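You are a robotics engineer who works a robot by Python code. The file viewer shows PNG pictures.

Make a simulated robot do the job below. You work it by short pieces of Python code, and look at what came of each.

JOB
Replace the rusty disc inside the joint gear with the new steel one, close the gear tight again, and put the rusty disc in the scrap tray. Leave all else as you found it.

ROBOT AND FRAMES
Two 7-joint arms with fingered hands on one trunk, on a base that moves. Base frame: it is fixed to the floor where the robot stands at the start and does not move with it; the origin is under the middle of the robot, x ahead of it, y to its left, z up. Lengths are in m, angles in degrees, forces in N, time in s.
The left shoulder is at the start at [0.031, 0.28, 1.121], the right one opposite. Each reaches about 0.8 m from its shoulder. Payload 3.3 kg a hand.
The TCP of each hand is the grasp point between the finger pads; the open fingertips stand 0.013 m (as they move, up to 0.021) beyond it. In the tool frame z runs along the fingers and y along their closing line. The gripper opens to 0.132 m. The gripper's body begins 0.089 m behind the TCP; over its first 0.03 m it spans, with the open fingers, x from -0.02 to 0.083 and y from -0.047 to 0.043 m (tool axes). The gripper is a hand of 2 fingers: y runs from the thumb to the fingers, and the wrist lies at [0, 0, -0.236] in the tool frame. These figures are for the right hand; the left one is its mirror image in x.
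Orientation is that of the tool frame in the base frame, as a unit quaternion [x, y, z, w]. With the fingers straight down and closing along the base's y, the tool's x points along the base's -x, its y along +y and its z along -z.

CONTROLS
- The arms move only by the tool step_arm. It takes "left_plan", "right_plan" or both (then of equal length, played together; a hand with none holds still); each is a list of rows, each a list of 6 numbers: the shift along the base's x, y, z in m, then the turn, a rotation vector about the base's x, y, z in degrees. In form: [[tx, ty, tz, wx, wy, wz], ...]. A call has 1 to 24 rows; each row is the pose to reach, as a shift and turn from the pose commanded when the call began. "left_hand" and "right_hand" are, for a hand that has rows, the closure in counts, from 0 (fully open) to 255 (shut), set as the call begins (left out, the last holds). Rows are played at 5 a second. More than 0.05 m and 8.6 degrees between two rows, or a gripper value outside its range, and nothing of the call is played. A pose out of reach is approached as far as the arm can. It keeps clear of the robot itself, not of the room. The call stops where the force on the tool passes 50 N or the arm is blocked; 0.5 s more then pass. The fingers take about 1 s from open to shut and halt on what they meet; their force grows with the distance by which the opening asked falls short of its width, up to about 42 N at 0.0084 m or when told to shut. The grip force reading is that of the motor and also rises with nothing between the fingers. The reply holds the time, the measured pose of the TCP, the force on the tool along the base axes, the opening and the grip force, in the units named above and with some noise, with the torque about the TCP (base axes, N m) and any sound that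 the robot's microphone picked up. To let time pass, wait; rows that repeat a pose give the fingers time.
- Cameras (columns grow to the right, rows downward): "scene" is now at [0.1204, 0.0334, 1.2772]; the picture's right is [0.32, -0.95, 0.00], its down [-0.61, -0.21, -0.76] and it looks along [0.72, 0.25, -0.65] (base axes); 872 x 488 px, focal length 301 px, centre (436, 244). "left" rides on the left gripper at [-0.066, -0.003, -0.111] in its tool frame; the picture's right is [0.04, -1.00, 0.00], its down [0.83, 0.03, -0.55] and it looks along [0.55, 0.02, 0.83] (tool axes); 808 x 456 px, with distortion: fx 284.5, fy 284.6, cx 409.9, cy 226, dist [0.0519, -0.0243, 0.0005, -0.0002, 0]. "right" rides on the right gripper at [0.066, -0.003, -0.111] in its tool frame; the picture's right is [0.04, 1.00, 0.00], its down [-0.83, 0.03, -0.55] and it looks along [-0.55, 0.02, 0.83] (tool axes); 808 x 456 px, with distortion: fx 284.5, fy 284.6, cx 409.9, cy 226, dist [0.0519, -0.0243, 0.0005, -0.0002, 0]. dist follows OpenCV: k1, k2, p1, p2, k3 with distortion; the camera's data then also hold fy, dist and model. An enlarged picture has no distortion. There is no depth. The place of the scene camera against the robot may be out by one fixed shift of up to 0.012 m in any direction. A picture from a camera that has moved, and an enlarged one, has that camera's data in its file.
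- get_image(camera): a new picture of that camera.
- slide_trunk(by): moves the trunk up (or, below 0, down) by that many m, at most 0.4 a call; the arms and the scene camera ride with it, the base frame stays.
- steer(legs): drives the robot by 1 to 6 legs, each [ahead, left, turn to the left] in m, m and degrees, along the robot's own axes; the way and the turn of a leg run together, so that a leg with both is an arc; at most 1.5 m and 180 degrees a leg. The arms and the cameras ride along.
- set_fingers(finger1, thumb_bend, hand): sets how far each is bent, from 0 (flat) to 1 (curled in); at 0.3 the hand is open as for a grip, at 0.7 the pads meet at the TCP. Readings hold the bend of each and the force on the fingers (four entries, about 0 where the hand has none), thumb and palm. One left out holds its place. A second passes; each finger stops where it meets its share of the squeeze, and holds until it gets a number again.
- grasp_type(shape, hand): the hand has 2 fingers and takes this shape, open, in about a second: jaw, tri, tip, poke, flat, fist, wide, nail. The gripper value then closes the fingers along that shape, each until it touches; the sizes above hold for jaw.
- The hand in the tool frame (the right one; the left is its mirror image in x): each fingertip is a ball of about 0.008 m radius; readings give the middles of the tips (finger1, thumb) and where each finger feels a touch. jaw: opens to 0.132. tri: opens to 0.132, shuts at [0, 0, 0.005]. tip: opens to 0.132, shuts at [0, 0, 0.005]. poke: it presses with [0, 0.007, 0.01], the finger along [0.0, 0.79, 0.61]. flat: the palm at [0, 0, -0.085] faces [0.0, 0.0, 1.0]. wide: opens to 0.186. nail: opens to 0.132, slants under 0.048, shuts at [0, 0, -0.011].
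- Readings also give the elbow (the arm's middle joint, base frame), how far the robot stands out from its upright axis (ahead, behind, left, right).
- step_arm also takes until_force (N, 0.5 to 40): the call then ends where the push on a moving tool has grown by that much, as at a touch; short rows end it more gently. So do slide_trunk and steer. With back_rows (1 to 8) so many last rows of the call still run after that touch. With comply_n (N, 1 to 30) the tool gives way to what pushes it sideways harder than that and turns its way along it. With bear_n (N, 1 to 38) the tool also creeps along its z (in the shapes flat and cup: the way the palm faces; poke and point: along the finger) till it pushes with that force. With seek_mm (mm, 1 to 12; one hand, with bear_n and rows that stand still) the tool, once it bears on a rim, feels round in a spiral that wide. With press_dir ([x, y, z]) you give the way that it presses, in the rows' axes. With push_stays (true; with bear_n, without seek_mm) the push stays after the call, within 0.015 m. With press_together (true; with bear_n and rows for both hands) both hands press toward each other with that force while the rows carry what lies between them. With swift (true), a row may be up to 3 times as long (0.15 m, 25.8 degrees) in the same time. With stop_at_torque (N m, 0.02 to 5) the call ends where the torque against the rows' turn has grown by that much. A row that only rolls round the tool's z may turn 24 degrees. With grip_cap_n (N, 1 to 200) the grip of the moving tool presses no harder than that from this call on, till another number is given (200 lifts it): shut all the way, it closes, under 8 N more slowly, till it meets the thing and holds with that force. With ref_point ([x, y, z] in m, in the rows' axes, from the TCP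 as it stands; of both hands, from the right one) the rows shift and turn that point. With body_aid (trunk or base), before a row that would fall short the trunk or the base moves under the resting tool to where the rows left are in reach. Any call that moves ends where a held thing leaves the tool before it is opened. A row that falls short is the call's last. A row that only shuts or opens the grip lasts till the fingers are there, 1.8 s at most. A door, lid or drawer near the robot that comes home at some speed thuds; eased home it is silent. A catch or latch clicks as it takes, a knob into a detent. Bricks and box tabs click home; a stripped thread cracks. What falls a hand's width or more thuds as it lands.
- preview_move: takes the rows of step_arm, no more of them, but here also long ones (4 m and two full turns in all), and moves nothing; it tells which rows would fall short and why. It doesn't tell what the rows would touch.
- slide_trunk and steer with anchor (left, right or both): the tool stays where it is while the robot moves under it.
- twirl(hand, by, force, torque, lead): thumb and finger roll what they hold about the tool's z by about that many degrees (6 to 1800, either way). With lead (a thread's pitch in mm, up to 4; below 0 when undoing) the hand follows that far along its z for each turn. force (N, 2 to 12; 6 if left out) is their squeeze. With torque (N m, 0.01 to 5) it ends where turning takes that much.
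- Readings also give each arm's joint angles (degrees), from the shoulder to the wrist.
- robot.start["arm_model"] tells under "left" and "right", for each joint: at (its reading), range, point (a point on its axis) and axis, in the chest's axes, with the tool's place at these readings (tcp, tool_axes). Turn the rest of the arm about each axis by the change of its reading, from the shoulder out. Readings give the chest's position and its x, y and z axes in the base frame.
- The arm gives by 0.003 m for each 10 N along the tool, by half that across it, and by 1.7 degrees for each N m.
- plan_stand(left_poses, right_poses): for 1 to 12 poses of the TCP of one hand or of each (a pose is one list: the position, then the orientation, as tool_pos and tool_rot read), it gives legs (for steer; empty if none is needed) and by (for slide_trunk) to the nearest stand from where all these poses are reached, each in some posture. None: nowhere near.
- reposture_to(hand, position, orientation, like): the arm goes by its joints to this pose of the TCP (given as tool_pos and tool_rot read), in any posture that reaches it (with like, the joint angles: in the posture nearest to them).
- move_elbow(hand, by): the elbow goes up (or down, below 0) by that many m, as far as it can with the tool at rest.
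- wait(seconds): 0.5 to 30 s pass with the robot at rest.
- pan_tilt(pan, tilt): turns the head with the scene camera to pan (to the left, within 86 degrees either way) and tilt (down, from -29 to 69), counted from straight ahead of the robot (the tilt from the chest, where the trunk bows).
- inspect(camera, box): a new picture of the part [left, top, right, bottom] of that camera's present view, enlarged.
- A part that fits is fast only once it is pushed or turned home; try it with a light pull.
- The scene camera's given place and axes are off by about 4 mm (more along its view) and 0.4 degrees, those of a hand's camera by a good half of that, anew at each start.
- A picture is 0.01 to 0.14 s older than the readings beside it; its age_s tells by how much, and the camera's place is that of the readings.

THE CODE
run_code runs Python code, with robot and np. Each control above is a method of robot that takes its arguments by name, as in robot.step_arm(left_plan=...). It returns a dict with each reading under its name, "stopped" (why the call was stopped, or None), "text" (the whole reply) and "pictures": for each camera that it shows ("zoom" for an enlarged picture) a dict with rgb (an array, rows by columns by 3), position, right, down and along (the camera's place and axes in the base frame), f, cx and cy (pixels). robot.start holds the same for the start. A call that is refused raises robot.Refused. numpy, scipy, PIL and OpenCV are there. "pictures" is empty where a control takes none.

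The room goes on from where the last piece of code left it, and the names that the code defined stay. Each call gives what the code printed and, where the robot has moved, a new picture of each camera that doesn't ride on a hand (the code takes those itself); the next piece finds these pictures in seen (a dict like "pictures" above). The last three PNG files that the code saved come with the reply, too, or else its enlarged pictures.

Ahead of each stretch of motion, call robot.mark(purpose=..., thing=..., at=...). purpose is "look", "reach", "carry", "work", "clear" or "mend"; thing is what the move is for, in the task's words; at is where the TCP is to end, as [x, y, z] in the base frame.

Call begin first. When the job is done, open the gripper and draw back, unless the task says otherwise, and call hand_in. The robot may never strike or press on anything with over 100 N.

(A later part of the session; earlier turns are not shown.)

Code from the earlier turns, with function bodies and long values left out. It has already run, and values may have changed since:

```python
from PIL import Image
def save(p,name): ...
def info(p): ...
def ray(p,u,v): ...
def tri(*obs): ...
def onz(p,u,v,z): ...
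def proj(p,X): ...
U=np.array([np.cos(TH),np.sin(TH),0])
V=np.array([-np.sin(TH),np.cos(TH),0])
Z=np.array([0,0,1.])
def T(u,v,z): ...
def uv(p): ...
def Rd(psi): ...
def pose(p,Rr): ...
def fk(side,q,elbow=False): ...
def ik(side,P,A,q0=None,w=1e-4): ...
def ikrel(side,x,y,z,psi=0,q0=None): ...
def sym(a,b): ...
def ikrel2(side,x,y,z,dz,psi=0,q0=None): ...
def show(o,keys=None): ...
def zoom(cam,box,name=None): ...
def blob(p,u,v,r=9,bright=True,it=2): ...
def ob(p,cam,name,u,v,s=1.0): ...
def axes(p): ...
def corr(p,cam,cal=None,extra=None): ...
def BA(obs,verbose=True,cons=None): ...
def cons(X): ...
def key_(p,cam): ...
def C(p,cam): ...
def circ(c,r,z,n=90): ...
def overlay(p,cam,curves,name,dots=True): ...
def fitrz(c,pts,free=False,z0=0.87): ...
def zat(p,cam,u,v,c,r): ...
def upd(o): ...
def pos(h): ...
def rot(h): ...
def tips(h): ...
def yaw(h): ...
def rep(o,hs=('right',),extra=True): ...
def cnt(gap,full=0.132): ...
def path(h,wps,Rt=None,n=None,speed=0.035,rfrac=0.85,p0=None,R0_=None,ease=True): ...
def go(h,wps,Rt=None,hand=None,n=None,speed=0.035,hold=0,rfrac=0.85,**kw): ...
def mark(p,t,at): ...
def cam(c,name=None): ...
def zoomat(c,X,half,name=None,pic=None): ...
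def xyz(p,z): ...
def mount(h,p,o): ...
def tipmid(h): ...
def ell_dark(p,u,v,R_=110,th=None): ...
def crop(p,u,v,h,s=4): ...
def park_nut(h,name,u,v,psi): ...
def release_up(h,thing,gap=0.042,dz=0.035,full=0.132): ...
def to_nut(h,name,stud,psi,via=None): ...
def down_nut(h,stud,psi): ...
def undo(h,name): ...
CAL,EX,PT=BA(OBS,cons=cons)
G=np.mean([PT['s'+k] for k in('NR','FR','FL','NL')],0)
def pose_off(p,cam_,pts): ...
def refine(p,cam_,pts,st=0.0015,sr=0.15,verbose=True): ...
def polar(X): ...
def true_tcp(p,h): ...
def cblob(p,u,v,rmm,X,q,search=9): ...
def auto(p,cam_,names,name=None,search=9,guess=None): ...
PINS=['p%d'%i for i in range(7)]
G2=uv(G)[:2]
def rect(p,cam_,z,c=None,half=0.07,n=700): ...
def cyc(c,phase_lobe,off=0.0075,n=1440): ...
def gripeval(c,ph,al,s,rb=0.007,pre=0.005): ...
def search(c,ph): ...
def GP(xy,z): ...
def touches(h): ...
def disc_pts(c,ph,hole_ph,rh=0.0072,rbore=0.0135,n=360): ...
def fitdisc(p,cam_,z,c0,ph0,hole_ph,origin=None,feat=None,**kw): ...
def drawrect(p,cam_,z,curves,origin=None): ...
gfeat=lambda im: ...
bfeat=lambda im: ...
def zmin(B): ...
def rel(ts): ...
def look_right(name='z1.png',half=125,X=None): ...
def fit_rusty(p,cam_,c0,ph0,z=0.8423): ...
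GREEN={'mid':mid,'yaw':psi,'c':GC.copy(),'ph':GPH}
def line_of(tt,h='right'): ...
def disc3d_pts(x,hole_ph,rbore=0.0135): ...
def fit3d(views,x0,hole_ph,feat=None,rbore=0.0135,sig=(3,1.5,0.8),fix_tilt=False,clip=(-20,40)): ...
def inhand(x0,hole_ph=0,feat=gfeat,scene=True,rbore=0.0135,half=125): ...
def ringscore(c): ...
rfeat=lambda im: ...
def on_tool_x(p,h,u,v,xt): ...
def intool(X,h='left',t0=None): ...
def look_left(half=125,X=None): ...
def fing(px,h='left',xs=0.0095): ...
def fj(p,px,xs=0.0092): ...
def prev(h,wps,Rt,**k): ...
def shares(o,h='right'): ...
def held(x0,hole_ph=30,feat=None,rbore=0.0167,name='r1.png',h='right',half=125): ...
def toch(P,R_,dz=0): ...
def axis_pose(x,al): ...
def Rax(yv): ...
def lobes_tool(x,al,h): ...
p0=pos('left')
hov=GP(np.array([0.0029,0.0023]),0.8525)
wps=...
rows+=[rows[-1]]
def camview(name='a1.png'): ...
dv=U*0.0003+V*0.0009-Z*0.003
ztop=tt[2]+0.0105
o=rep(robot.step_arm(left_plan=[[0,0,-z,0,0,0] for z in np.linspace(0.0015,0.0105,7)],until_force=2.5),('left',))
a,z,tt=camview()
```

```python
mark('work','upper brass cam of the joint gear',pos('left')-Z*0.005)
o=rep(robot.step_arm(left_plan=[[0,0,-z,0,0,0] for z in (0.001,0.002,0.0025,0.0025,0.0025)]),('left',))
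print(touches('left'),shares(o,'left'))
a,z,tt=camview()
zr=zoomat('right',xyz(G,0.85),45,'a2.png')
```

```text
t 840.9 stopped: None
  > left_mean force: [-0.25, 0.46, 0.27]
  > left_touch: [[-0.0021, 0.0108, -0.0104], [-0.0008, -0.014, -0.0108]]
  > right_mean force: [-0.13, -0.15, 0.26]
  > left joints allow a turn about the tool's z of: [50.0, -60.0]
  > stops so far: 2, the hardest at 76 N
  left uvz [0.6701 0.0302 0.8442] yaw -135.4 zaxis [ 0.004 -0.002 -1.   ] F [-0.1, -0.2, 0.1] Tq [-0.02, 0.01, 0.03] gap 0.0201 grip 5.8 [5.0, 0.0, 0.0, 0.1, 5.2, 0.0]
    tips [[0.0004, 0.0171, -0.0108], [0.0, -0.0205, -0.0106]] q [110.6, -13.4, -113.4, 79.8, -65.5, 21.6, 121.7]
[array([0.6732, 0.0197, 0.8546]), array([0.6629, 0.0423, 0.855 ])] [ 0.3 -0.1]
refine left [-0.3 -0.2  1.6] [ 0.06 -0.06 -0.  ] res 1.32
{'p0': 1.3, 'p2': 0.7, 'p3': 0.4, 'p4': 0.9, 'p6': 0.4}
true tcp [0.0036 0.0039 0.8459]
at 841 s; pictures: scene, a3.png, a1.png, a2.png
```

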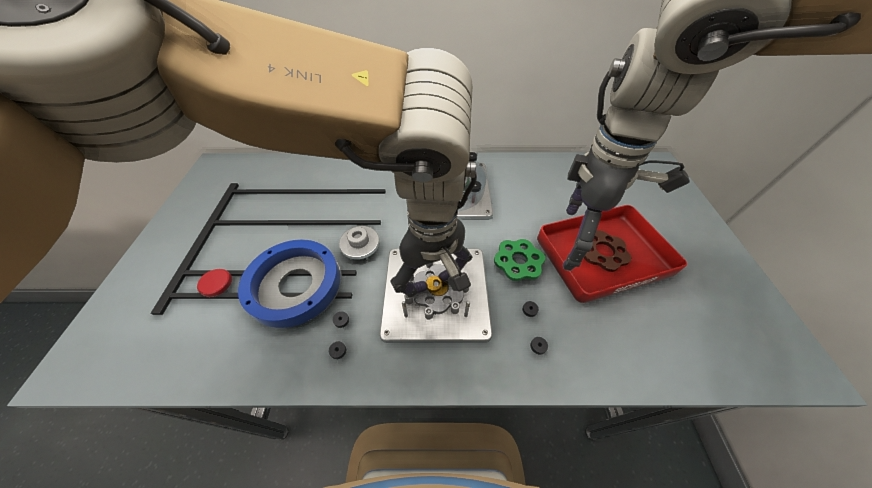

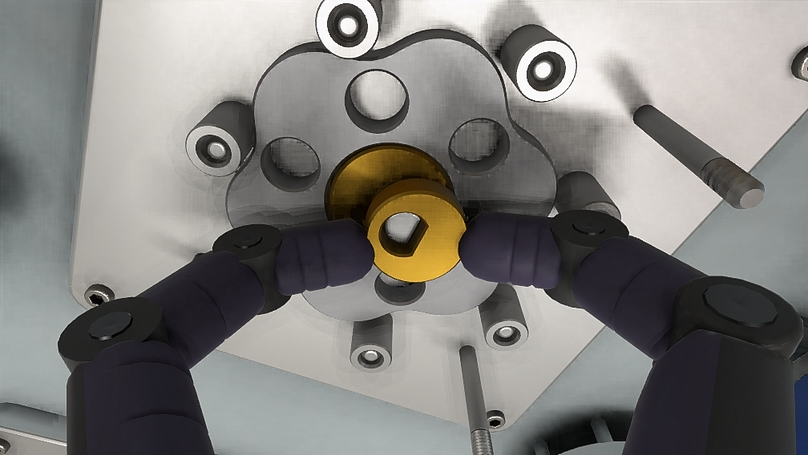

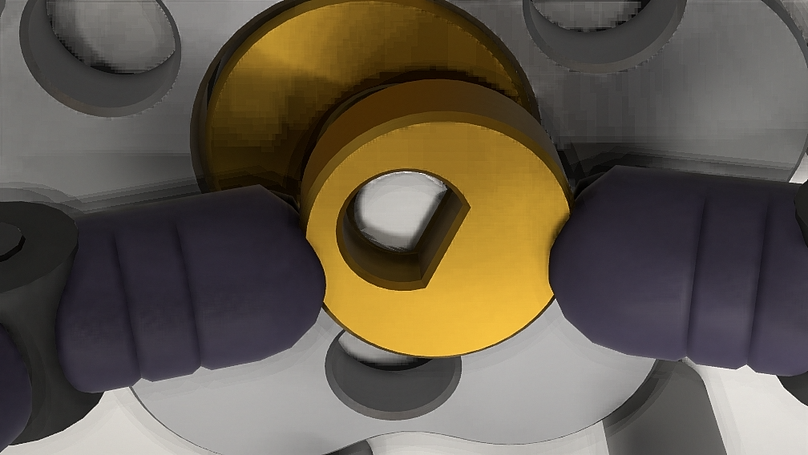

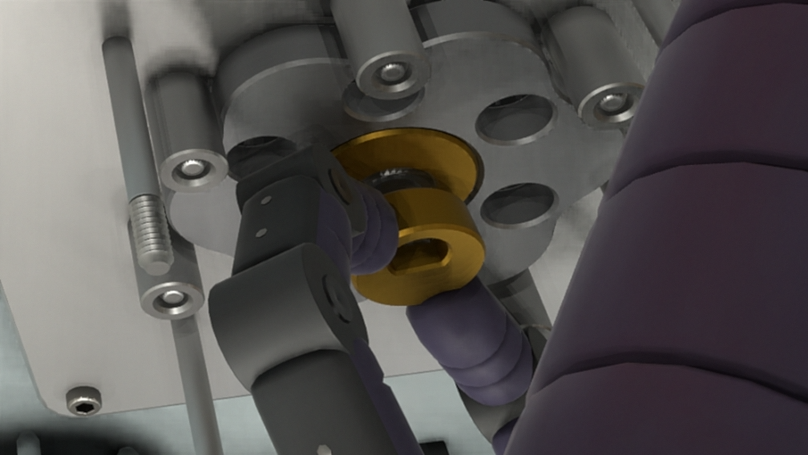

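```python
dv=-U*0.0003-V*0.0005
o=rep(robot.step_arm(left_plan=[[*(dv*z/0.004-Z*z),0,0,0] for z in (0.0012,0.0024,0.0035,0.004,0.004)],until_force=4),('left',))
print(touches('left'),shares(o,'left'))
a,z,tt=camview()
zr=zoomat('right',xyz(G,0.85),45,'a2.png')
```

```text
t 842.1 stopped: stopped in row 4 (left hand): the force on the tool changed by as much as was asked; the commanded pose now lies on the row's line, as far along as the tool got
  > left_touch: [[-0.002, 0.0111, -0.0085], [-0.0011, -0.0137, -0.0102]]
  > left joints allow a turn about the tool's z of: [40.0, -60.0]
  > stops so far: 2, the hardest at 76 N
  > stopped in row 4 (left hand): the force on the tool changed by as much as was asked; the commanded pose now lies on the row's line, as far along as the tool got
  left uvz [0.6697 0.0302 0.8416] yaw -135.4 zaxis [ 0.004  0.    -1.   ] F [0.3, 0.1, -0.4] Tq [0.01, -0.03, -0.04] gap 0.0195 grip 8.6 [6.9, 0.1, 0.0, 0.1, 7.7, 0.1]
    tips [[0.0007, 0.0161, -0.011], [0.0006, -0.0201, -0.0124]] q [110.5, -13.5, -113.4, 79.6, -65.6, 21.5, 121.6]
[array([0.673 , 0.0195, 0.8501]), array([0.6623, 0.0419, 0.8518])] [ 0.2 -0.6]
refine left [-0.3 -0.6  1.8] [ 0.06 -0.07 -0.02] res 1.2
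{'p0': 1.3, 'p2': 0.7, 'p3': 0.5, 'p4': 0.9, 'p6': 0.5}
true tcp [0.0032 0.0035 0.8435]
at 842 s; pictures: scene, a3.png, a1.png, a2.png
```

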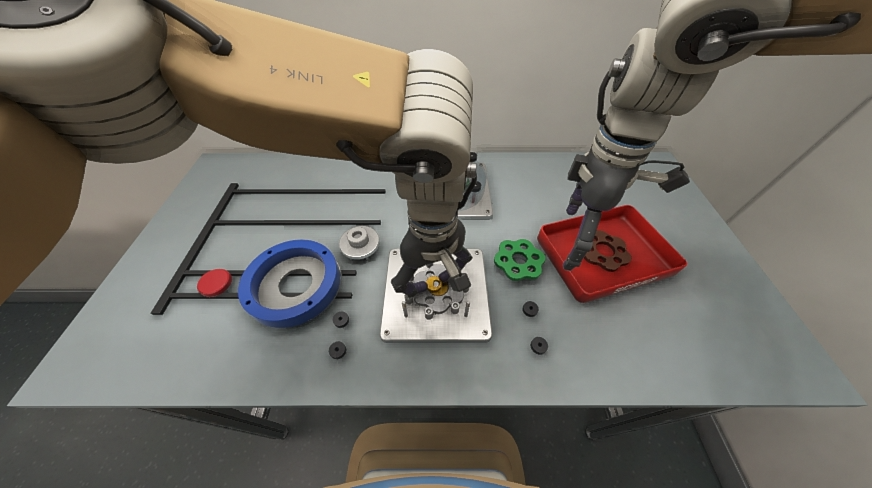

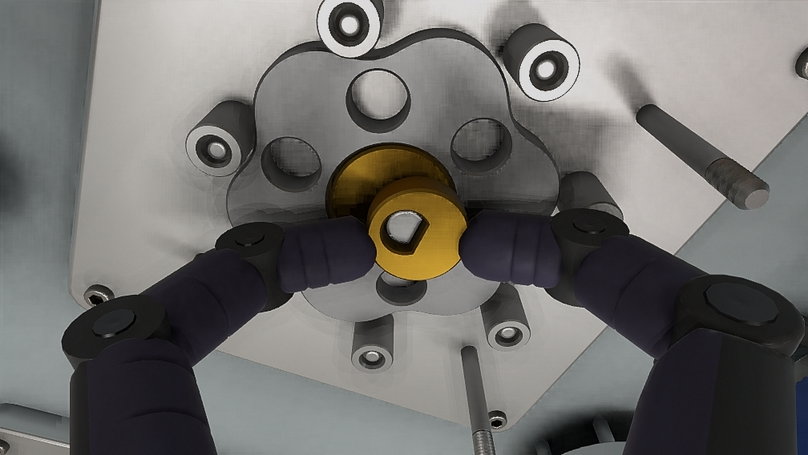

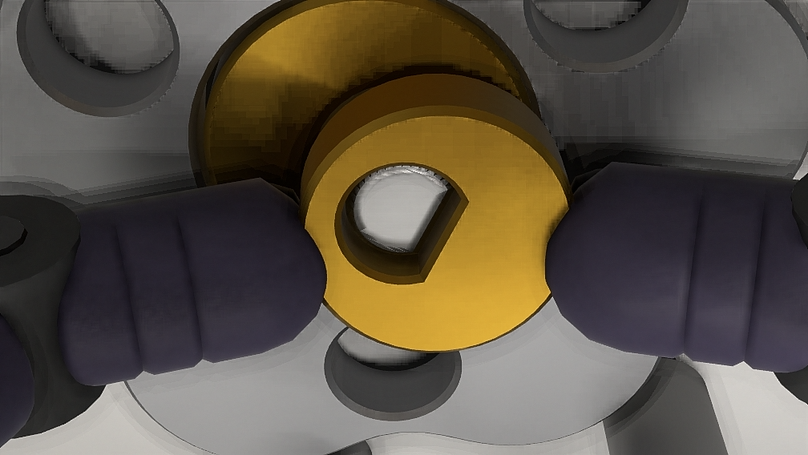

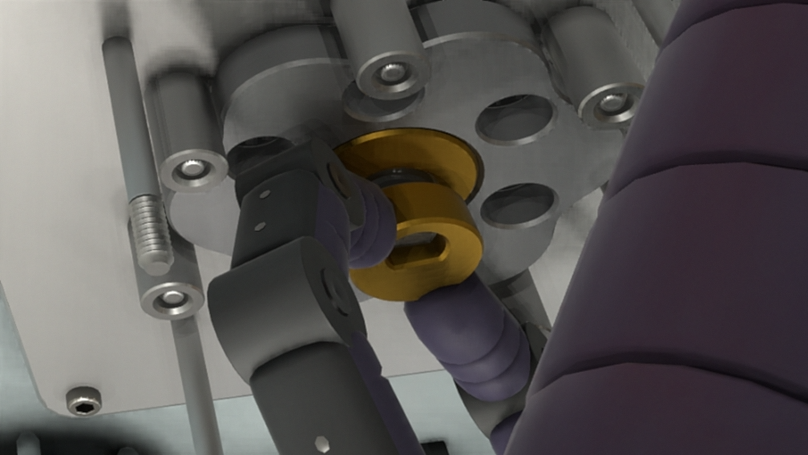

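```python
p0=pos('left')
mark('clear','upper brass cam of the joint gear',xyz(p0,0.892))
rows=[[0,0,0,0,0,0]]*3+[[0,0,z,0,0,0] for z in(0.004,0.016,0.034,0.050)]
o=rep(robot.step_arm(left_plan=rows,left_hand=cnt(0.036),grip_cap_n=20),('left',))
a=zoomat('left',xyz(G,0.85),110,'a1.png')
zr=zoomat('right',xyz(G,0.85),45,'a2.png')
gz=zoomat('right',xyz(GREEN['spot'],0.845),75,'a3.png')
```

```text
t 844.7 stopped: None
  > left joints allow a turn about the tool's z of: [50.0, -60.0]
  > stops so far: 2, the hardest at 76 N
  left uvz [0.6693 0.0297 0.8914] yaw -135.3 zaxis [ 0.006 -0.003 -1.   ] F [-0.6, -0.3, 0.2] Tq [-0.01, 0.04, 0.0] gap 0.0339 grip 0.0 [0.1, 0.0, 0.0, 0.0, 0.0, 0.0]
    tips [[0.0003, 0.026, -0.0092], [0.0003, -0.0266, -0.0105]] q [116.3, -12.3, -109.2, 80.0, -69.5, 26.5, 120.7]
at 845 s; pictures: scene, a1.png, a2.png, a3.png
```

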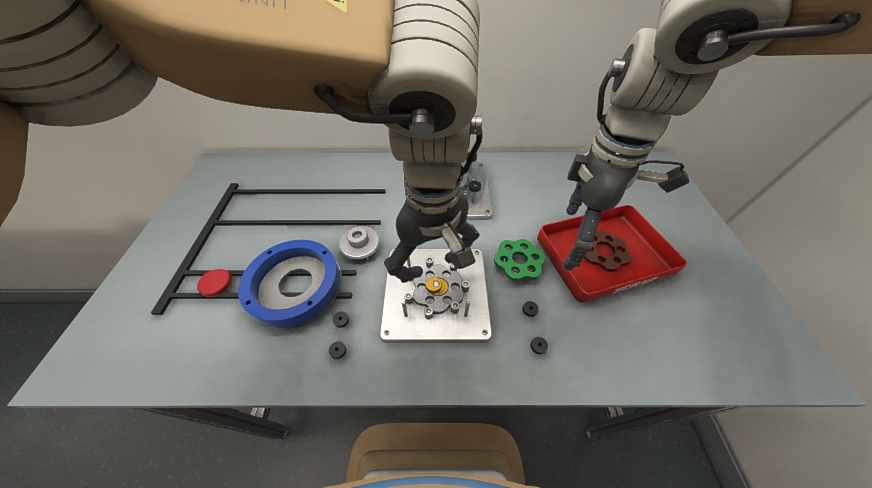

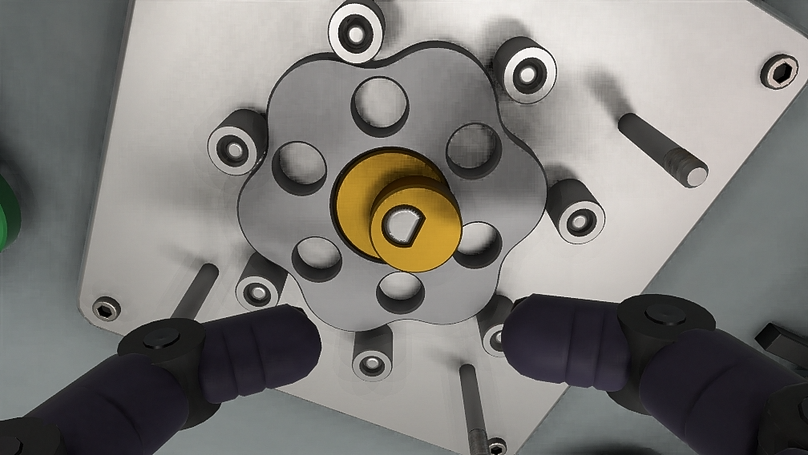

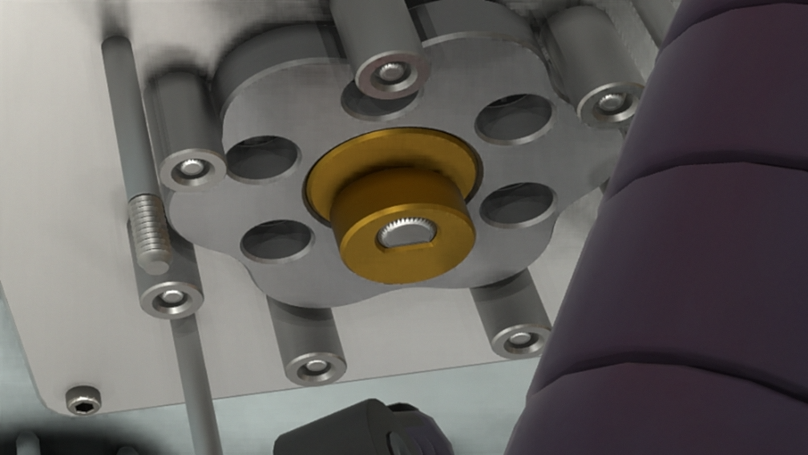

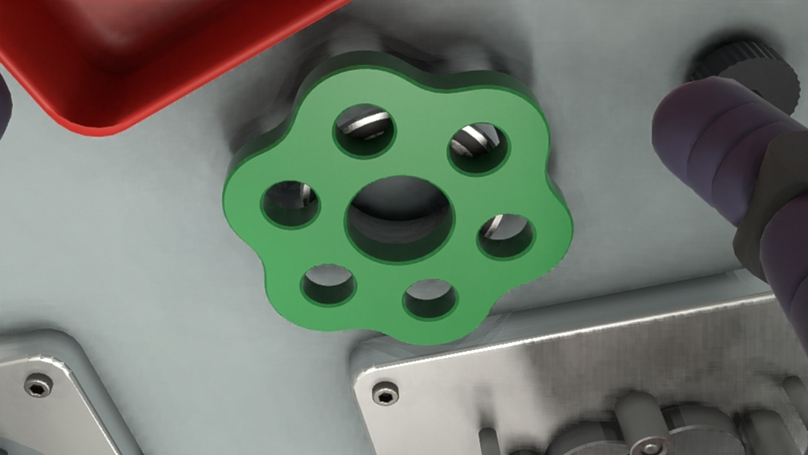

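```python
gsz=zoomat('scene',xyz(GREEN['spot'],0.845),24)
xG=fit3d([(gz,'right'),(gsz,'scene')],[721,-118,845.5,35,0,0],0,feat=gfeat);print(xG)
xG=fit3d([(gz,'right')],xG,0,feat=gfeat);print(xG)
def go2(Lw,LR,Rw,RR,n=None,speed=0.035,hold=0,**kw):
    if n is None: n=max(len(path('left',Lw,LR,speed=speed)),len(path('right',Rw,RR,speed=speed)))
    l=path('left',Lw,LR,n=n);r=path('right',Rw,RR,n=n)
    return rep(robot.step_arm(left_plan=l+[l[-1]]*hold,right_plan=r+[r[-1]]*hold,**kw),('left','right'))
xf=xG.copy();xf[4:]=0
ax_,cN,nN=axis_pose(xf,155);Rg=Rax(ax_);g=cN+Z*0.0104;print(uv(g),uv(ax_))
mark('reach','green disc of the joint gear',g)
pl=pos('left');hl=T(0.761,0.215,0.905);pr=pos('right')
o=go2([xyz(pl+(hl-pl)*0.3,0.908),hl],Rd(197),[xyz(pr+(g-pr)*0.8,0.895),g+Z*0.012],Rg,hold=2,right_hand=cnt(0.072),grip_cap_n=32)
xG=held(xG,0,gfeat,0.0135,name='a1.png');L_=lobes_tool(xG,155,'right')
```

```text
[ 721.43   -118.9034  845.7012   35.3823    0.1969   -1.1619]
[ 721.2874 -120.432   847.3122   35.0967    0.4927   -0.3403]
[ 0.7213 -0.1204  0.8577] [-0.907   0.4211  0.    ]
t 847.6 stopped: None
  > left_mean force: [-0.02, 0.1, -0.19]
  > right_mean force: [-0.11, 0.08, 0.0]
  > left joints allow a turn about the tool's z of: [250.0, -110.0]
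  > right joints allow a turn about the tool's z of: [160.0, -200.0]
  > stops so far: 2, the hardest at 76 N
  left uvz [0.7594 0.2155 0.9049] yaw -162.9 zaxis [-0.002 -0.002 -1.   ] F [-0.3, 0.5, -0.9] Tq [0.0, -0.02, 0.0] gap 0.0339 grip 0.0 [0.0, 0.1, 0.0, 0.1, 0.0, 0.0]
    tips [[0.0003, 0.026, -0.0092], [0.0003, -0.0266, -0.0105]] q [121.9, 10.3, -127.3, 81.0, -63.1, 33.2, 69.0]
  right uvz [ 0.7215 -0.121   0.8698] yaw 82.3 zaxis [ 0.003  0.003 -1.   ] F [0.4, -0.5, -0.4] Tq [-0.01, 0.0, 0.0] gap 0.0718 grip 0.1 [0.0, 0.0, 0.1, 0.1, 0.1, 0.0]
    tips [[-0.0005, 0.0444, 0.0057], [-0.0006, -0.0455, 0.0053]] q [113.8, 12.2, -114.8, 90.7, -69.4, 20.2, 12.6]
disc [ 721.57 -118.99  846.41   35.4     0.43   -0.03] rel TCP [  0.04   2.05 -23.39]
lobe tips in tool frame [[-0.0017, 0.0449, 0.0262], [-0.0019, -0.0431, 0.0266]] mid [-0.0018  0.0009  0.0264]
at 848 s; pictures: scene, a1.png
```

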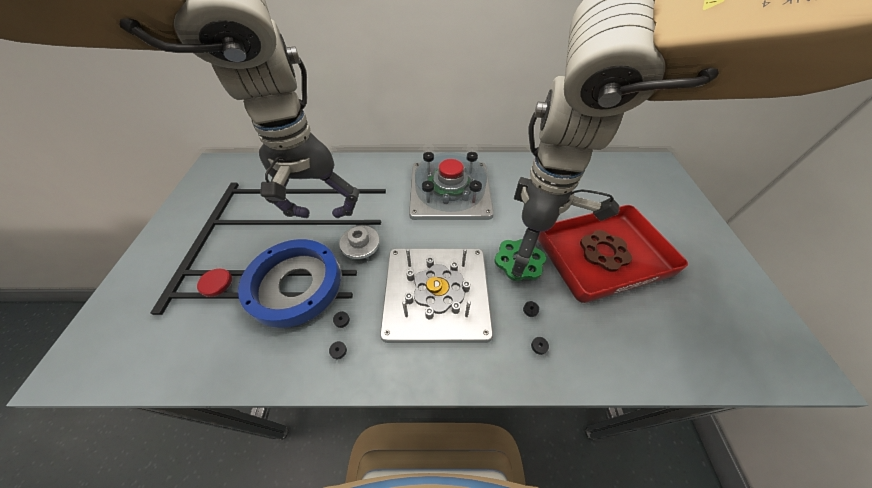

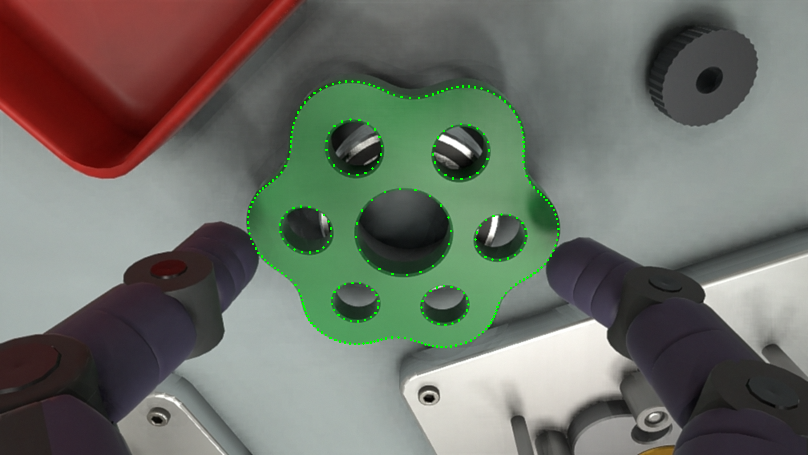

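```python
dv=rot('right').apply([-0.0016,0.0018,0.007])
o=rep(robot.step_arm(right_plan=[[*(dv*0.55),0,0,0],[*dv,0,0,0],[*dv,0,0,0]]),('right',))
xG=held(xG,0,gfeat,0.0135,name='a1.png');L_=lobes_tool(xG,155,'right')
```

```text
t 848.4 stopped: None
  > right joints allow a turn about the tool's z of: [160.0, -200.0]
  > stops so far: 2, the hardest at 76 N
  right uvz [ 0.7206 -0.1176  0.8627] yaw 82.3 zaxis [ 0.003  0.003 -1.   ] F [-0.2, -0.8, 0.0] Tq [0.01, -0.01, 0.01] gap 0.0718 grip 0.1 [0.0, 0.0, 0.0, 0.0, 0.0, 0.1]
    tips [[-0.0005, 0.0444, 0.0057], [-0.0006, -0.0455, 0.0053]] q [112.8, 11.7, -115.0, 90.5, -68.9, 19.3, 13.0]
disc [ 720.83 -119.11  845.41   35.37    0.47   -0.04] rel TCP [  0.23  -1.49 -17.29]
lobe tips in tool frame [[0.0014, 0.0432, 0.0201], [0.0013, -0.0448, 0.0205]] mid [ 0.0013 -0.0008  0.0203]
at 848 s; pictures: scene, a1.png
```

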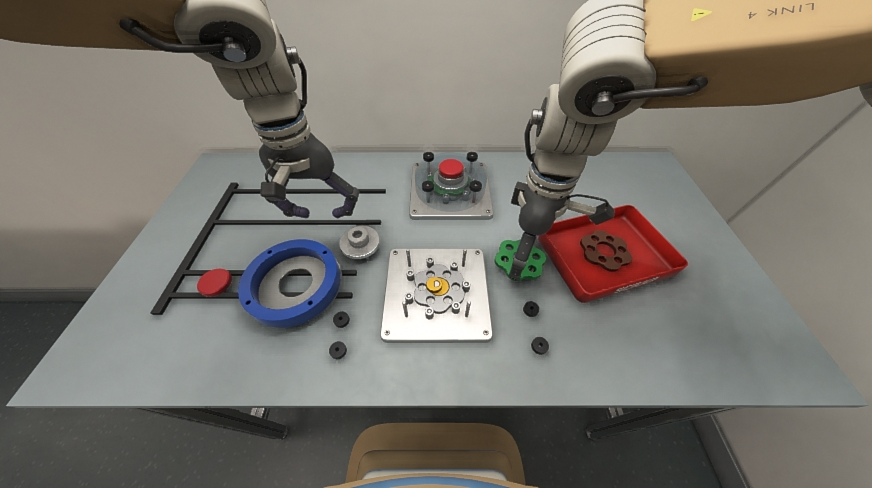

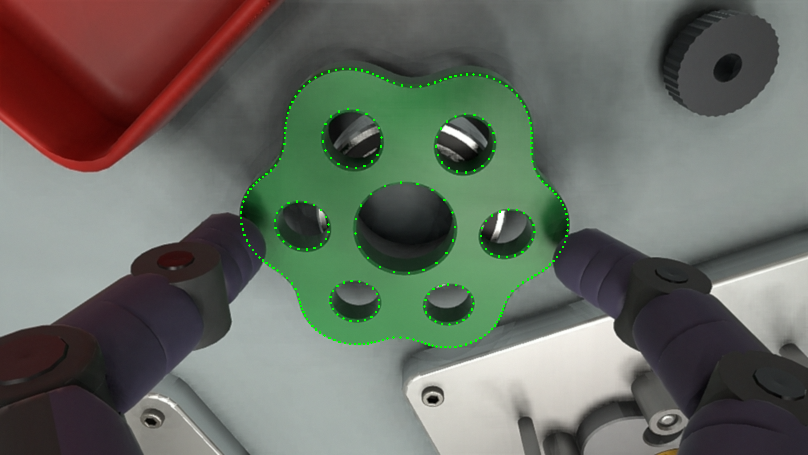

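```python
lat=rot('right').apply([0.0013,0,0]);dv=rot('right').apply([0,0,0.0102])
o=rep(robot.step_arm(right_plan=[[*(dv*k+lat*min(1,k*3)),0,0,0] for k in(0.25,0.5,0.78,1,1,1)],until_force=14),('right',))
print(touches('right'),shares(o))
xG=held(xG,0,gfeat,0.0135,name='a1.png');L_=lobes_tool(xG,155,'right')
```

```text
t 850.0 stopped: None
  > left_mean force: [0.21, -0.2, 0.01]
  > right_mean force: [-0.03, -0.87, 7.28]
  > right_touch: [[0.0003, 0.0419, 0.0104], [0.0004, -0.0451, 0.0109]]
  > right joints allow a turn about the tool's z of: [160.0, -200.0]
  > stops so far: 2, the hardest at 76 N
  right uvz [ 0.7201 -0.1179  0.8552] yaw 82.3 zaxis [ 0.003  0.003 -1.   ] F [0.8, -0.4, 8.0] Tq [0.02, -0.01, 0.01] gap 0.0719 grip 0.0 [3.7, 0.0, 0.1, 0.0, 3.4, 0.0]
    tips [[-0.0005, 0.0444, 0.0057], [-0.0006, -0.0455, 0.0053]] q [112.0, 12.1, -115.2, 90.8, -68.5, 18.3, 13.1]
[array([ 0.6819, -0.1006,  0.8448]), array([ 0.7609, -0.1371,  0.8443])] [3.6 3.7]
disc [ 719.81 -118.43  844.67   35.41    0.54   -0.12] rel TCP [ -0.29  -0.54 -10.53]
lobe tips in tool frame [[0.0007, 0.0441, 0.0134], [0.0006, -0.0439, 0.0137]] mid [0.0006 0.0001 0.0135]
at 850 s; pictures: scene, a1.png
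```

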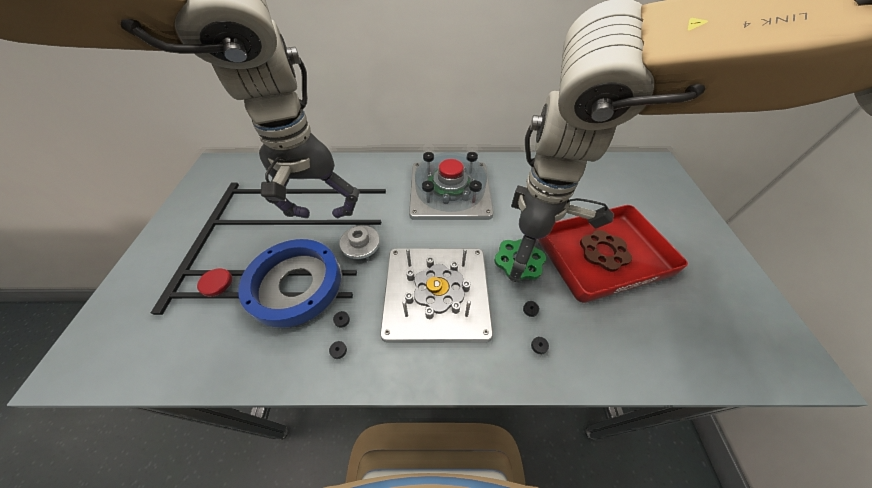

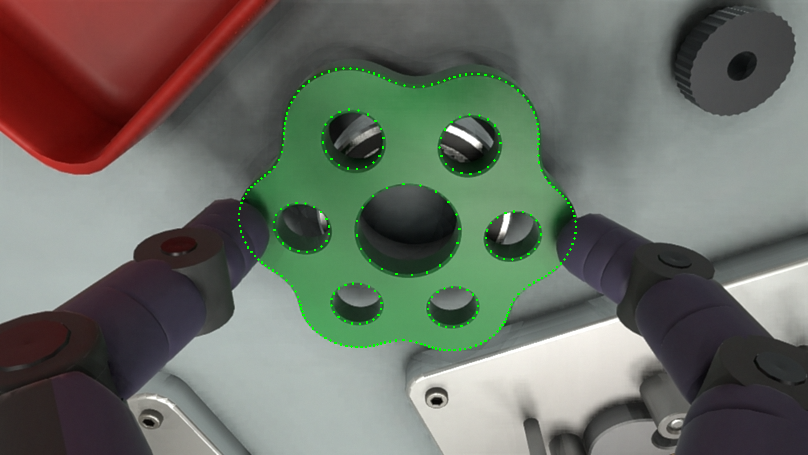

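```python
o=rep(robot.step_arm(right_plan=[[0,0,-0.0004,0,0,0]]+[[0,0,-0.0007,0,0,0]]*5,right_hand=cnt(0.052),grip_cap_n=32),('right',))
print(touches('right'),shares(o))
if o['right_finger_force']>24 and 0.062<o['right_finger_gap']<0.070:
    mark('carry','green disc of the joint gear',GP(np.array([0,0.0035]),0.862))
    o=rep(robot.step_arm(right_plan=[[0,0,z,0,0,0] for z in (0.002,0.0045,0.007,0.0095,0.0095)]),('right',))
    print(touches('right'),shares(o));xG[2]+=6
xG=held(xG,0,gfeat,0.0135,name='a1.png');L_=lobes_tool(xG,155,'right')
```

```text
t 851.6 stopped: None
  > left_mean force: [0.03, -0.18, -0.24]
  > right_mean force: [1.17, -0.98, 10.67]
  > right_touch: [[-0.0014, 0.0428, 0.0137], [-0.001, -0.0464, 0.0131]]
  > right joints allow a turn about the tool's z of: [160.0, -200.0]
  > stops so far: 2, the hardest at 76 N
  right uvz [ 0.7202 -0.1177  0.8555] yaw 82.1 zaxis [ 0.001  0.007 -1.   ] F [1.4, -1.4, 9.8] Tq [-0.01, 0.12, 0.01] gap 0.0663 grip 31.7 [32.7, 0.1, 0.0, 0.0, 30.7, 0.0]
    tips [[0.0001, 0.0422, 0.0049], [-0.0001, -0.0423, 0.0054]] q [112.0, 12.1, -115.2, 90.5, -68.5, 18.6, 12.9]
[array([ 0.6819, -0.0983,  0.8419]), array([ 0.7627, -0.1362,  0.8423])] [6.7 3.9]
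t 852.8 stopped: None
  > right_touch: [[-0.0014, 0.0432, 0.0137], [-0.0009, -0.0443, 0.0123]]
  > right joints allow a turn about the tool's z of: [160.0, -200.0]
  > stops so far: 2, the hardest at 76 N
  right uvz [ 0.7183 -0.1175  0.8619] yaw 82.3 zaxis [ 0.003  0.003 -1.   ] F [0.3, 0.6, -2.9] Tq [-0.02, -0.01, -0.01] gap 0.0663 grip 31.8 [29.9, 0.0, 0.1, 0.0, 29.0, 0.0]
    tips [[0.0001, 0.0422, 0.0049], [-0.0009, -0.0406, 0.0047]] q [112.6, 12.1, -114.7, 91.2, -69.1, 18.9, 13.3]
[array([ 0.6797, -0.0981,  0.8482]), array([ 0.759 , -0.1351,  0.8497])] [-1.6 -1.3]
disc [ 718.78 -118.19  850.16   35.42    1.03   -0.57] rel TCP [  0.44  -0.74 -11.74]
lobe tips in tool frame [[0.0006, 0.0433, 0.0148], [0.0004, -0.0447, 0.0147]] mid [ 0.0005 -0.0007  0.0147]
at 853 s; pictures: scene, a1.png
```

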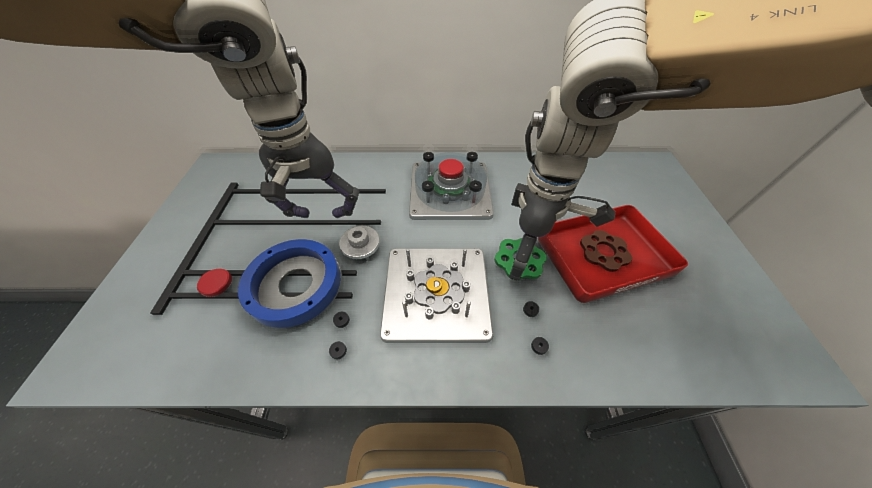

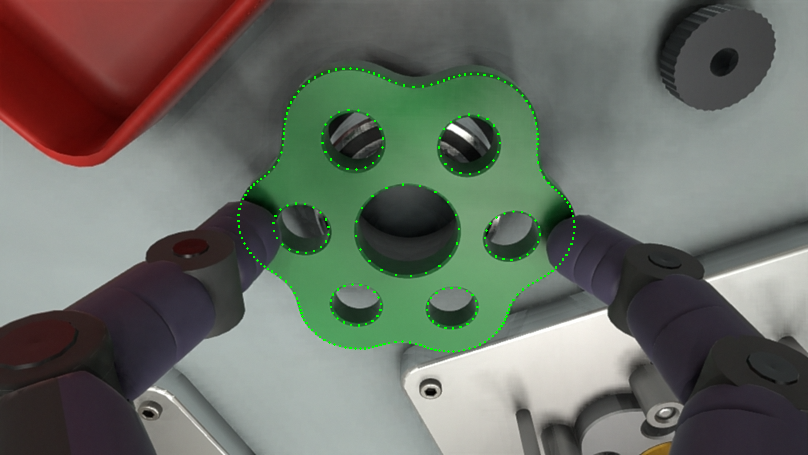

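```python
gs=zoomat('scene',xyz(G,0.845),42);auto(gs,'scene',['sNR','sNL','sFR','sFL']+PINS,search=12)
cS,phS=fitdisc(gs,'scene',0.8428,np.array([0,-0.0035]),0.7,30,rbore=0.0167);print('steel',cS,phS)
th=np.linspace(0,2*np.pi,90);ring_=np.c_[np.cos(th),np.sin(th)]
Image.fromarray(drawrect(gs,'scene',0.8518,[ring_*0.0128+[0,0.0035]])).save('a3.png')
p0=pos('right');hov=GP(np.array([0,0.0035])-np.array([0.0004,-0.0008]),0.8765)
yw=82.3-(xG[3]-30.7)
wps=[xyz(p0+(hov-p0)*0.03,0.885),xyz(p0+(hov-p0)*0.25,0.908),xyz(p0+(hov-p0)*0.65,0.913),xyz(p0+(hov-p0)*0.97,0.904),xyz(hov,0.890),hov]
rows=path('right',wps,Rd(yw),n=15,rfrac=0.7);rows+=[rows[-1]]
pv=robot.preview_move(right_plan=rows)['text'];print(pv[:200])
if 'every row' in pv:
    o=rep(robot.step_arm(right_plan=rows),('right',));print(touches('right'),shares(o))
    def greenview(ztop):
        a=zoomat('right',xyz(G,0.852),135);auto(a,'right',['sNR','sFR','sNL','sFL']+PINS,search=12);tt=true_tcp(a,'right');print('true tcp',uv(tt)-np.r_[G2,0])
        c1=zoomat('scene',xyz(G,0.86),42);auto(c1,'scene',['sNR','sNL','sFR','sFL']+PINS,search=12)
        x0=[666.3,29.7,(tt[2]-0.0115)*1000 if ztop is None else ztop,30.7,0,0]
        x1=fit3d([(a,'right')],x0,0,feat=gfeat);print('hand',(x1-np.r_[G2*1000,0,0,0,0]).round(2))
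        x=fit3d([(a,'right'),(c1,'scene')],x1,0,feat=gfeat);print('both',(x-np.r_[G2*1000,0,0,0,0]).round(2))
        overlay(a,'right',[disc3d_pts(x,0)[2][::2],np.array([PT[n] for n in ['sNR','sFR','sNL','sFL']+PINS])],'a1.png');overlay(c1,'scene',[disc3d_pts(x,0)[2][::2]],'a2.png');return x,tt
    xG,tt=greenview(None)
```

```text
refine scene [-0.4  0.   0.4] [ 0.   -0.08 -0.03] res 1.32
{'sNR': 0.9, 'sNL': 1.6, 'p0': 0.3, 'p1': 0.1, 'p2': 0.2, 'p3': 0.4, 'p4': 0.8, 'p5': 0.7, 'p6': 0.3}
steel [ 0.0001 -0.004 ] 0.8827741891726955
every row is in reach
right fingertips at the last pose, as now bent (base frame): [[0.588, 0.232, 0.871], [0.669, 0.214, 0.871]]
t 856.7 stopped: None
  > right_touch: [[-0.0004, 0.0428, 0.0138], [-0.0012, -0.0454, 0.0121]]
  > right joints allow a turn about the tool's z of: [140.0, -70.0]
  > stops so far: 2, the hardest at 76 N
  right uvz [0.6665 0.0288 0.8765] yaw 77.5 zaxis [-0.006 -0.007 -1.   ] F [0.8, 0.4, -3.0] Tq [0.0, -0.01, 0.05] gap 0.0663 grip 31.7 [28.0, 0.0, 0.0, 0.1, 28.5, 0.0]
    tips [[0.0001, 0.0422, 0.0049], [-0.0009, -0.0406, 0.0047]] q [114.4, -12.9, -110.2, 79.7, -69.1, 25.3, 33.2]
[array([0.6294, 0.0501, 0.8628]), array([0.7066, 0.0074, 0.8643])] [-1.6 -1.4]
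refine right [ 1.2 -0.8  0.7] [-0.04 -0.03 -0.  ] res 1.08
{'sFL': 1.1, 'p1': 1.3, 'p2': 0.4, 'p3': 0.5, 'p4': 0.5}
true tcp [0.0015 0.0017 0.8771]
refine scene [-0.1  0.   0.3] [-0.03 -0.07  0.03] res 1.56
{'sNL': 1.8, 'p1': 0.8, 'p2': 0.4, 'p3': 0.5, 'p4': 1.6}
hand [  3.04   3.21 864.91  30.41   2.28  -1.62]
both [  3.05   3.34 865.01  30.52   1.6   -1.91]
at 857 s; pictures: scene, a3.png, a1.png, a2.png
```

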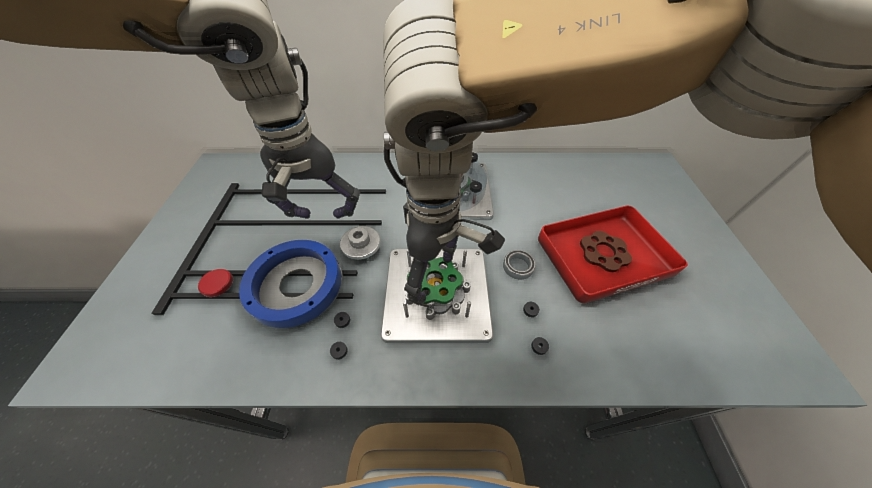

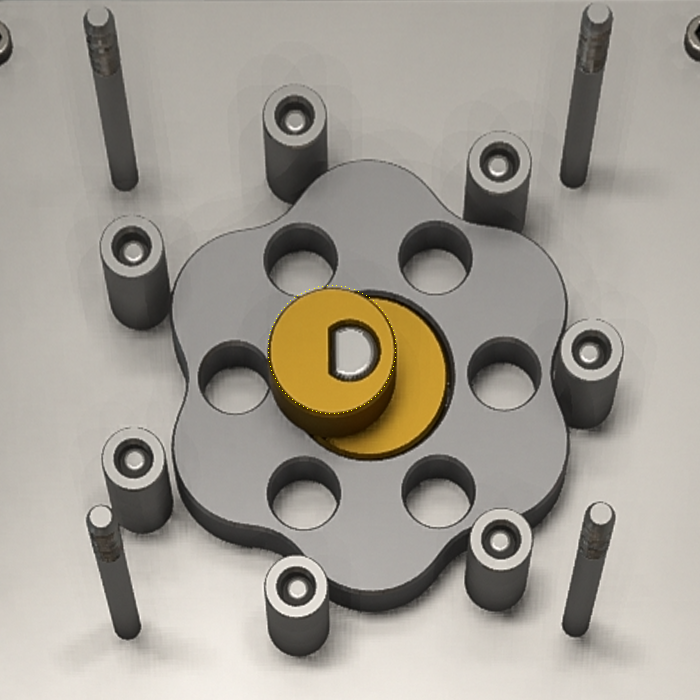

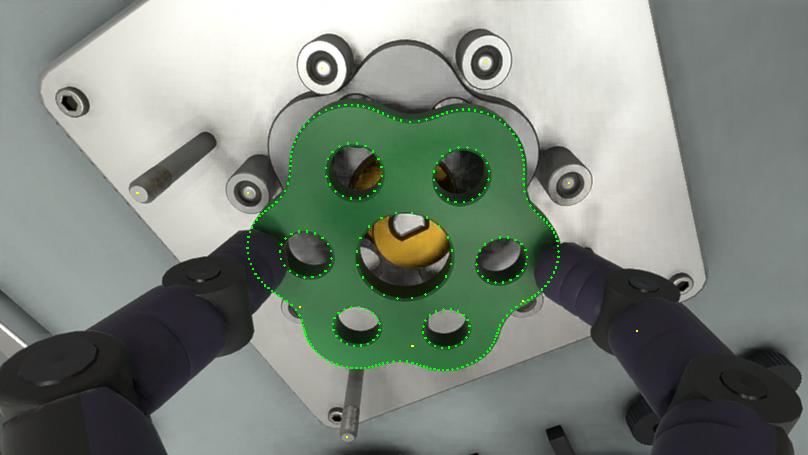

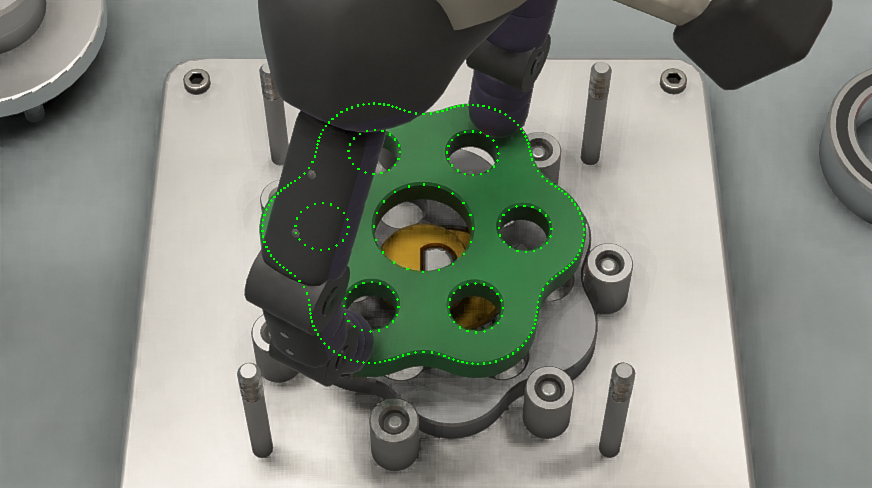

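```python
dv=U*-0.0028+V*0.0002-Z*0.002;w=(V*1.2-U*1.0)
o=rep(robot.step_arm(right_plan=[[*(dv*0.6),*(w*0.6)],[*dv,*w],[*dv,*w]],ref_point=[0,0,-0.016]),('right',));print(touches('right'),shares(o))
xG,tt=greenview(None)
```

```text
t 857.4 stopped: None
  > right_touch: [[-0.0004, 0.0419, 0.0136], [-0.001, -0.046, 0.0129]]
  > right joints allow a turn about the tool's z of: [140.0, -50.0]
  > stops so far: 2, the hardest at 76 N
  right uvz [0.6661 0.0288 0.8744] yaw 77.3 zaxis [-0.02  -0.021 -1.   ] F [0.1, -0.4, -3.2] Tq [-0.01, -0.01, -0.01] gap 0.0663 grip 32.2 [27.9, 0.0, 0.0, 0.1, 28.4, 0.0]
    tips [[0.0001, 0.0422, 0.0049], [-0.0009, -0.0406, 0.0047]] q [114.3, -14.0, -110.8, 78.0, -69.7, 26.9, 32.4]
[array([0.6297, 0.0496, 0.8611]), array([0.7063, 0.0066, 0.8612])] [-1.7 -1.5]
refine right [ 0.9  0.1 -0.8] [-0.03 -0.03  0.01] res 1.2
{'sFL': 1.2, 'p0': 1.1, 'p1': 0.7, 'p2': 0.3, 'p3': 0.5, 'p5': 0.4}
true tcp [0.0007 0.0026 0.8736]
refine scene [-0.3  0.1  0.5] [-0.03 -0.06  0.03] res 1.08
{'sNL': 1.2, 'p1': 1.0, 'p2': 0.3, 'p3': 0.8}
hand [  0.77   2.71 863.47  30.34   1.3   -0.63]
both [  0.71   2.8  863.42  30.38   0.65  -1.38]
at 857 s; pictures: scene, a1.png, a2.png
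```

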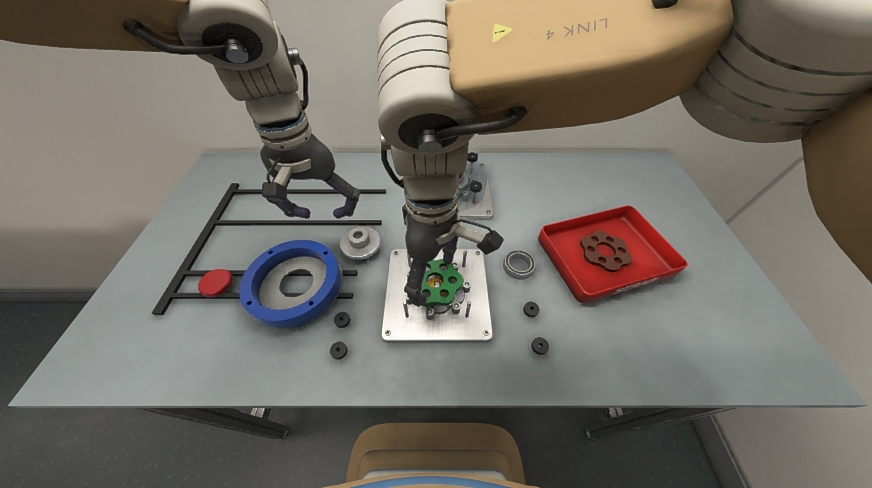

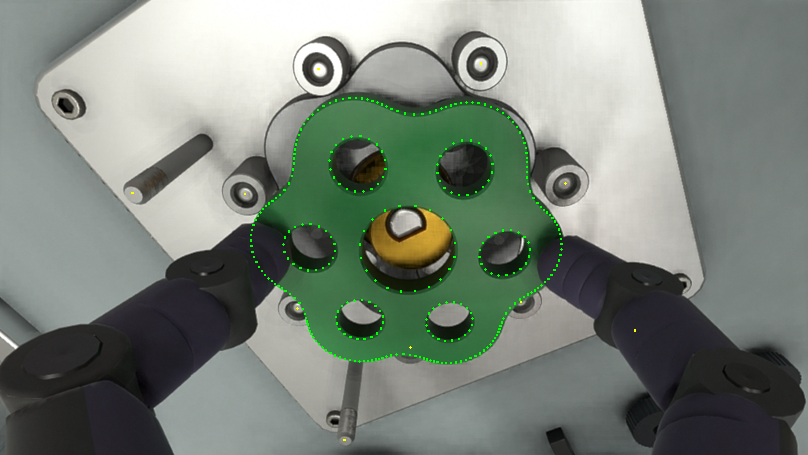

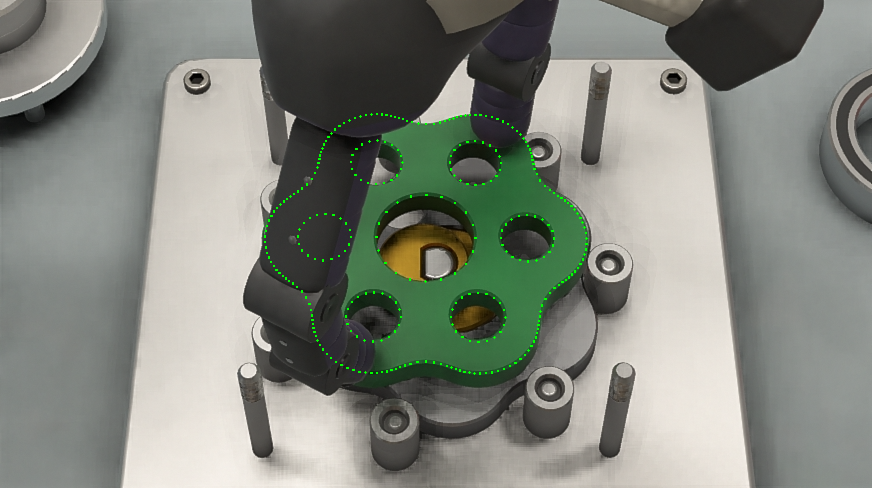

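```python
dv=U*-0.0008+V*0.0008
rows=[[*(dv*min(1,z/0.0012)-Z*z),0,0,0] for z in (0.0006,0.0014,0.003,0.005,0.007,0.009,0.011,0.0135)]
o=rep(robot.step_arm(right_plan=rows,until_force=6),('right',));print(touches('right'),shares(o))
xG,tt=greenview(None)
```

```text
t 859.3 stopped: None
  > right_touch: [[-0.0018, 0.043, 0.0145], [-0.0011, -0.0445, 0.0131]]
  > right joints allow a turn about the tool's z of: [140.0, -50.0]
  > stops so far: 2, the hardest at 76 N
  right uvz [0.6649 0.0305 0.8629] yaw 77.3 zaxis [-0.02  -0.021 -1.   ] F [-0.3, -0.6, -1.7] Tq [-0.02, -0.03, -0.01] gap 0.0663 grip 32.0 [27.9, 0.0, 0.1, 0.0, 28.8, 0.1]
    tips [[0.0001, 0.0422, 0.0049], [-0.0009, -0.0406, 0.0047]] q [112.5, -14.4, -111.5, 78.0, -68.9, 25.3, 32.8]
[array([0.6281, 0.0531, 0.8487]), array([0.7038, 0.0092, 0.8495])] [-1.2 -0.5]
refine right [1.  0.8 0.6] [ 0.17  0.01 -0.08] res 1.92
{'sFR': 2.0, 'p0': 0.2, 'p1': 0.6, 'p2': 0.6, 'p3': 0.3, 'p4': 0.3, 'p5': 0.5, 'p6': 2.0}
true tcp [-0.0003  0.0054  0.8637]
refine scene [-0.  -0.   0.2] [-0.04 -0.06  0.06] res 1.2
{'sNL': 1.5, 'p1': 0.4, 'p2': 0.4, 'p3': 0.6, 'p4': 1.2}
hand [ -0.7    3.57 851.26  30.26   1.03  -0.99]
both [ -0.73   3.65 851.11  30.28   0.88  -1.19]
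at 859 s; pictures: scene, a1.png, a2.png
```

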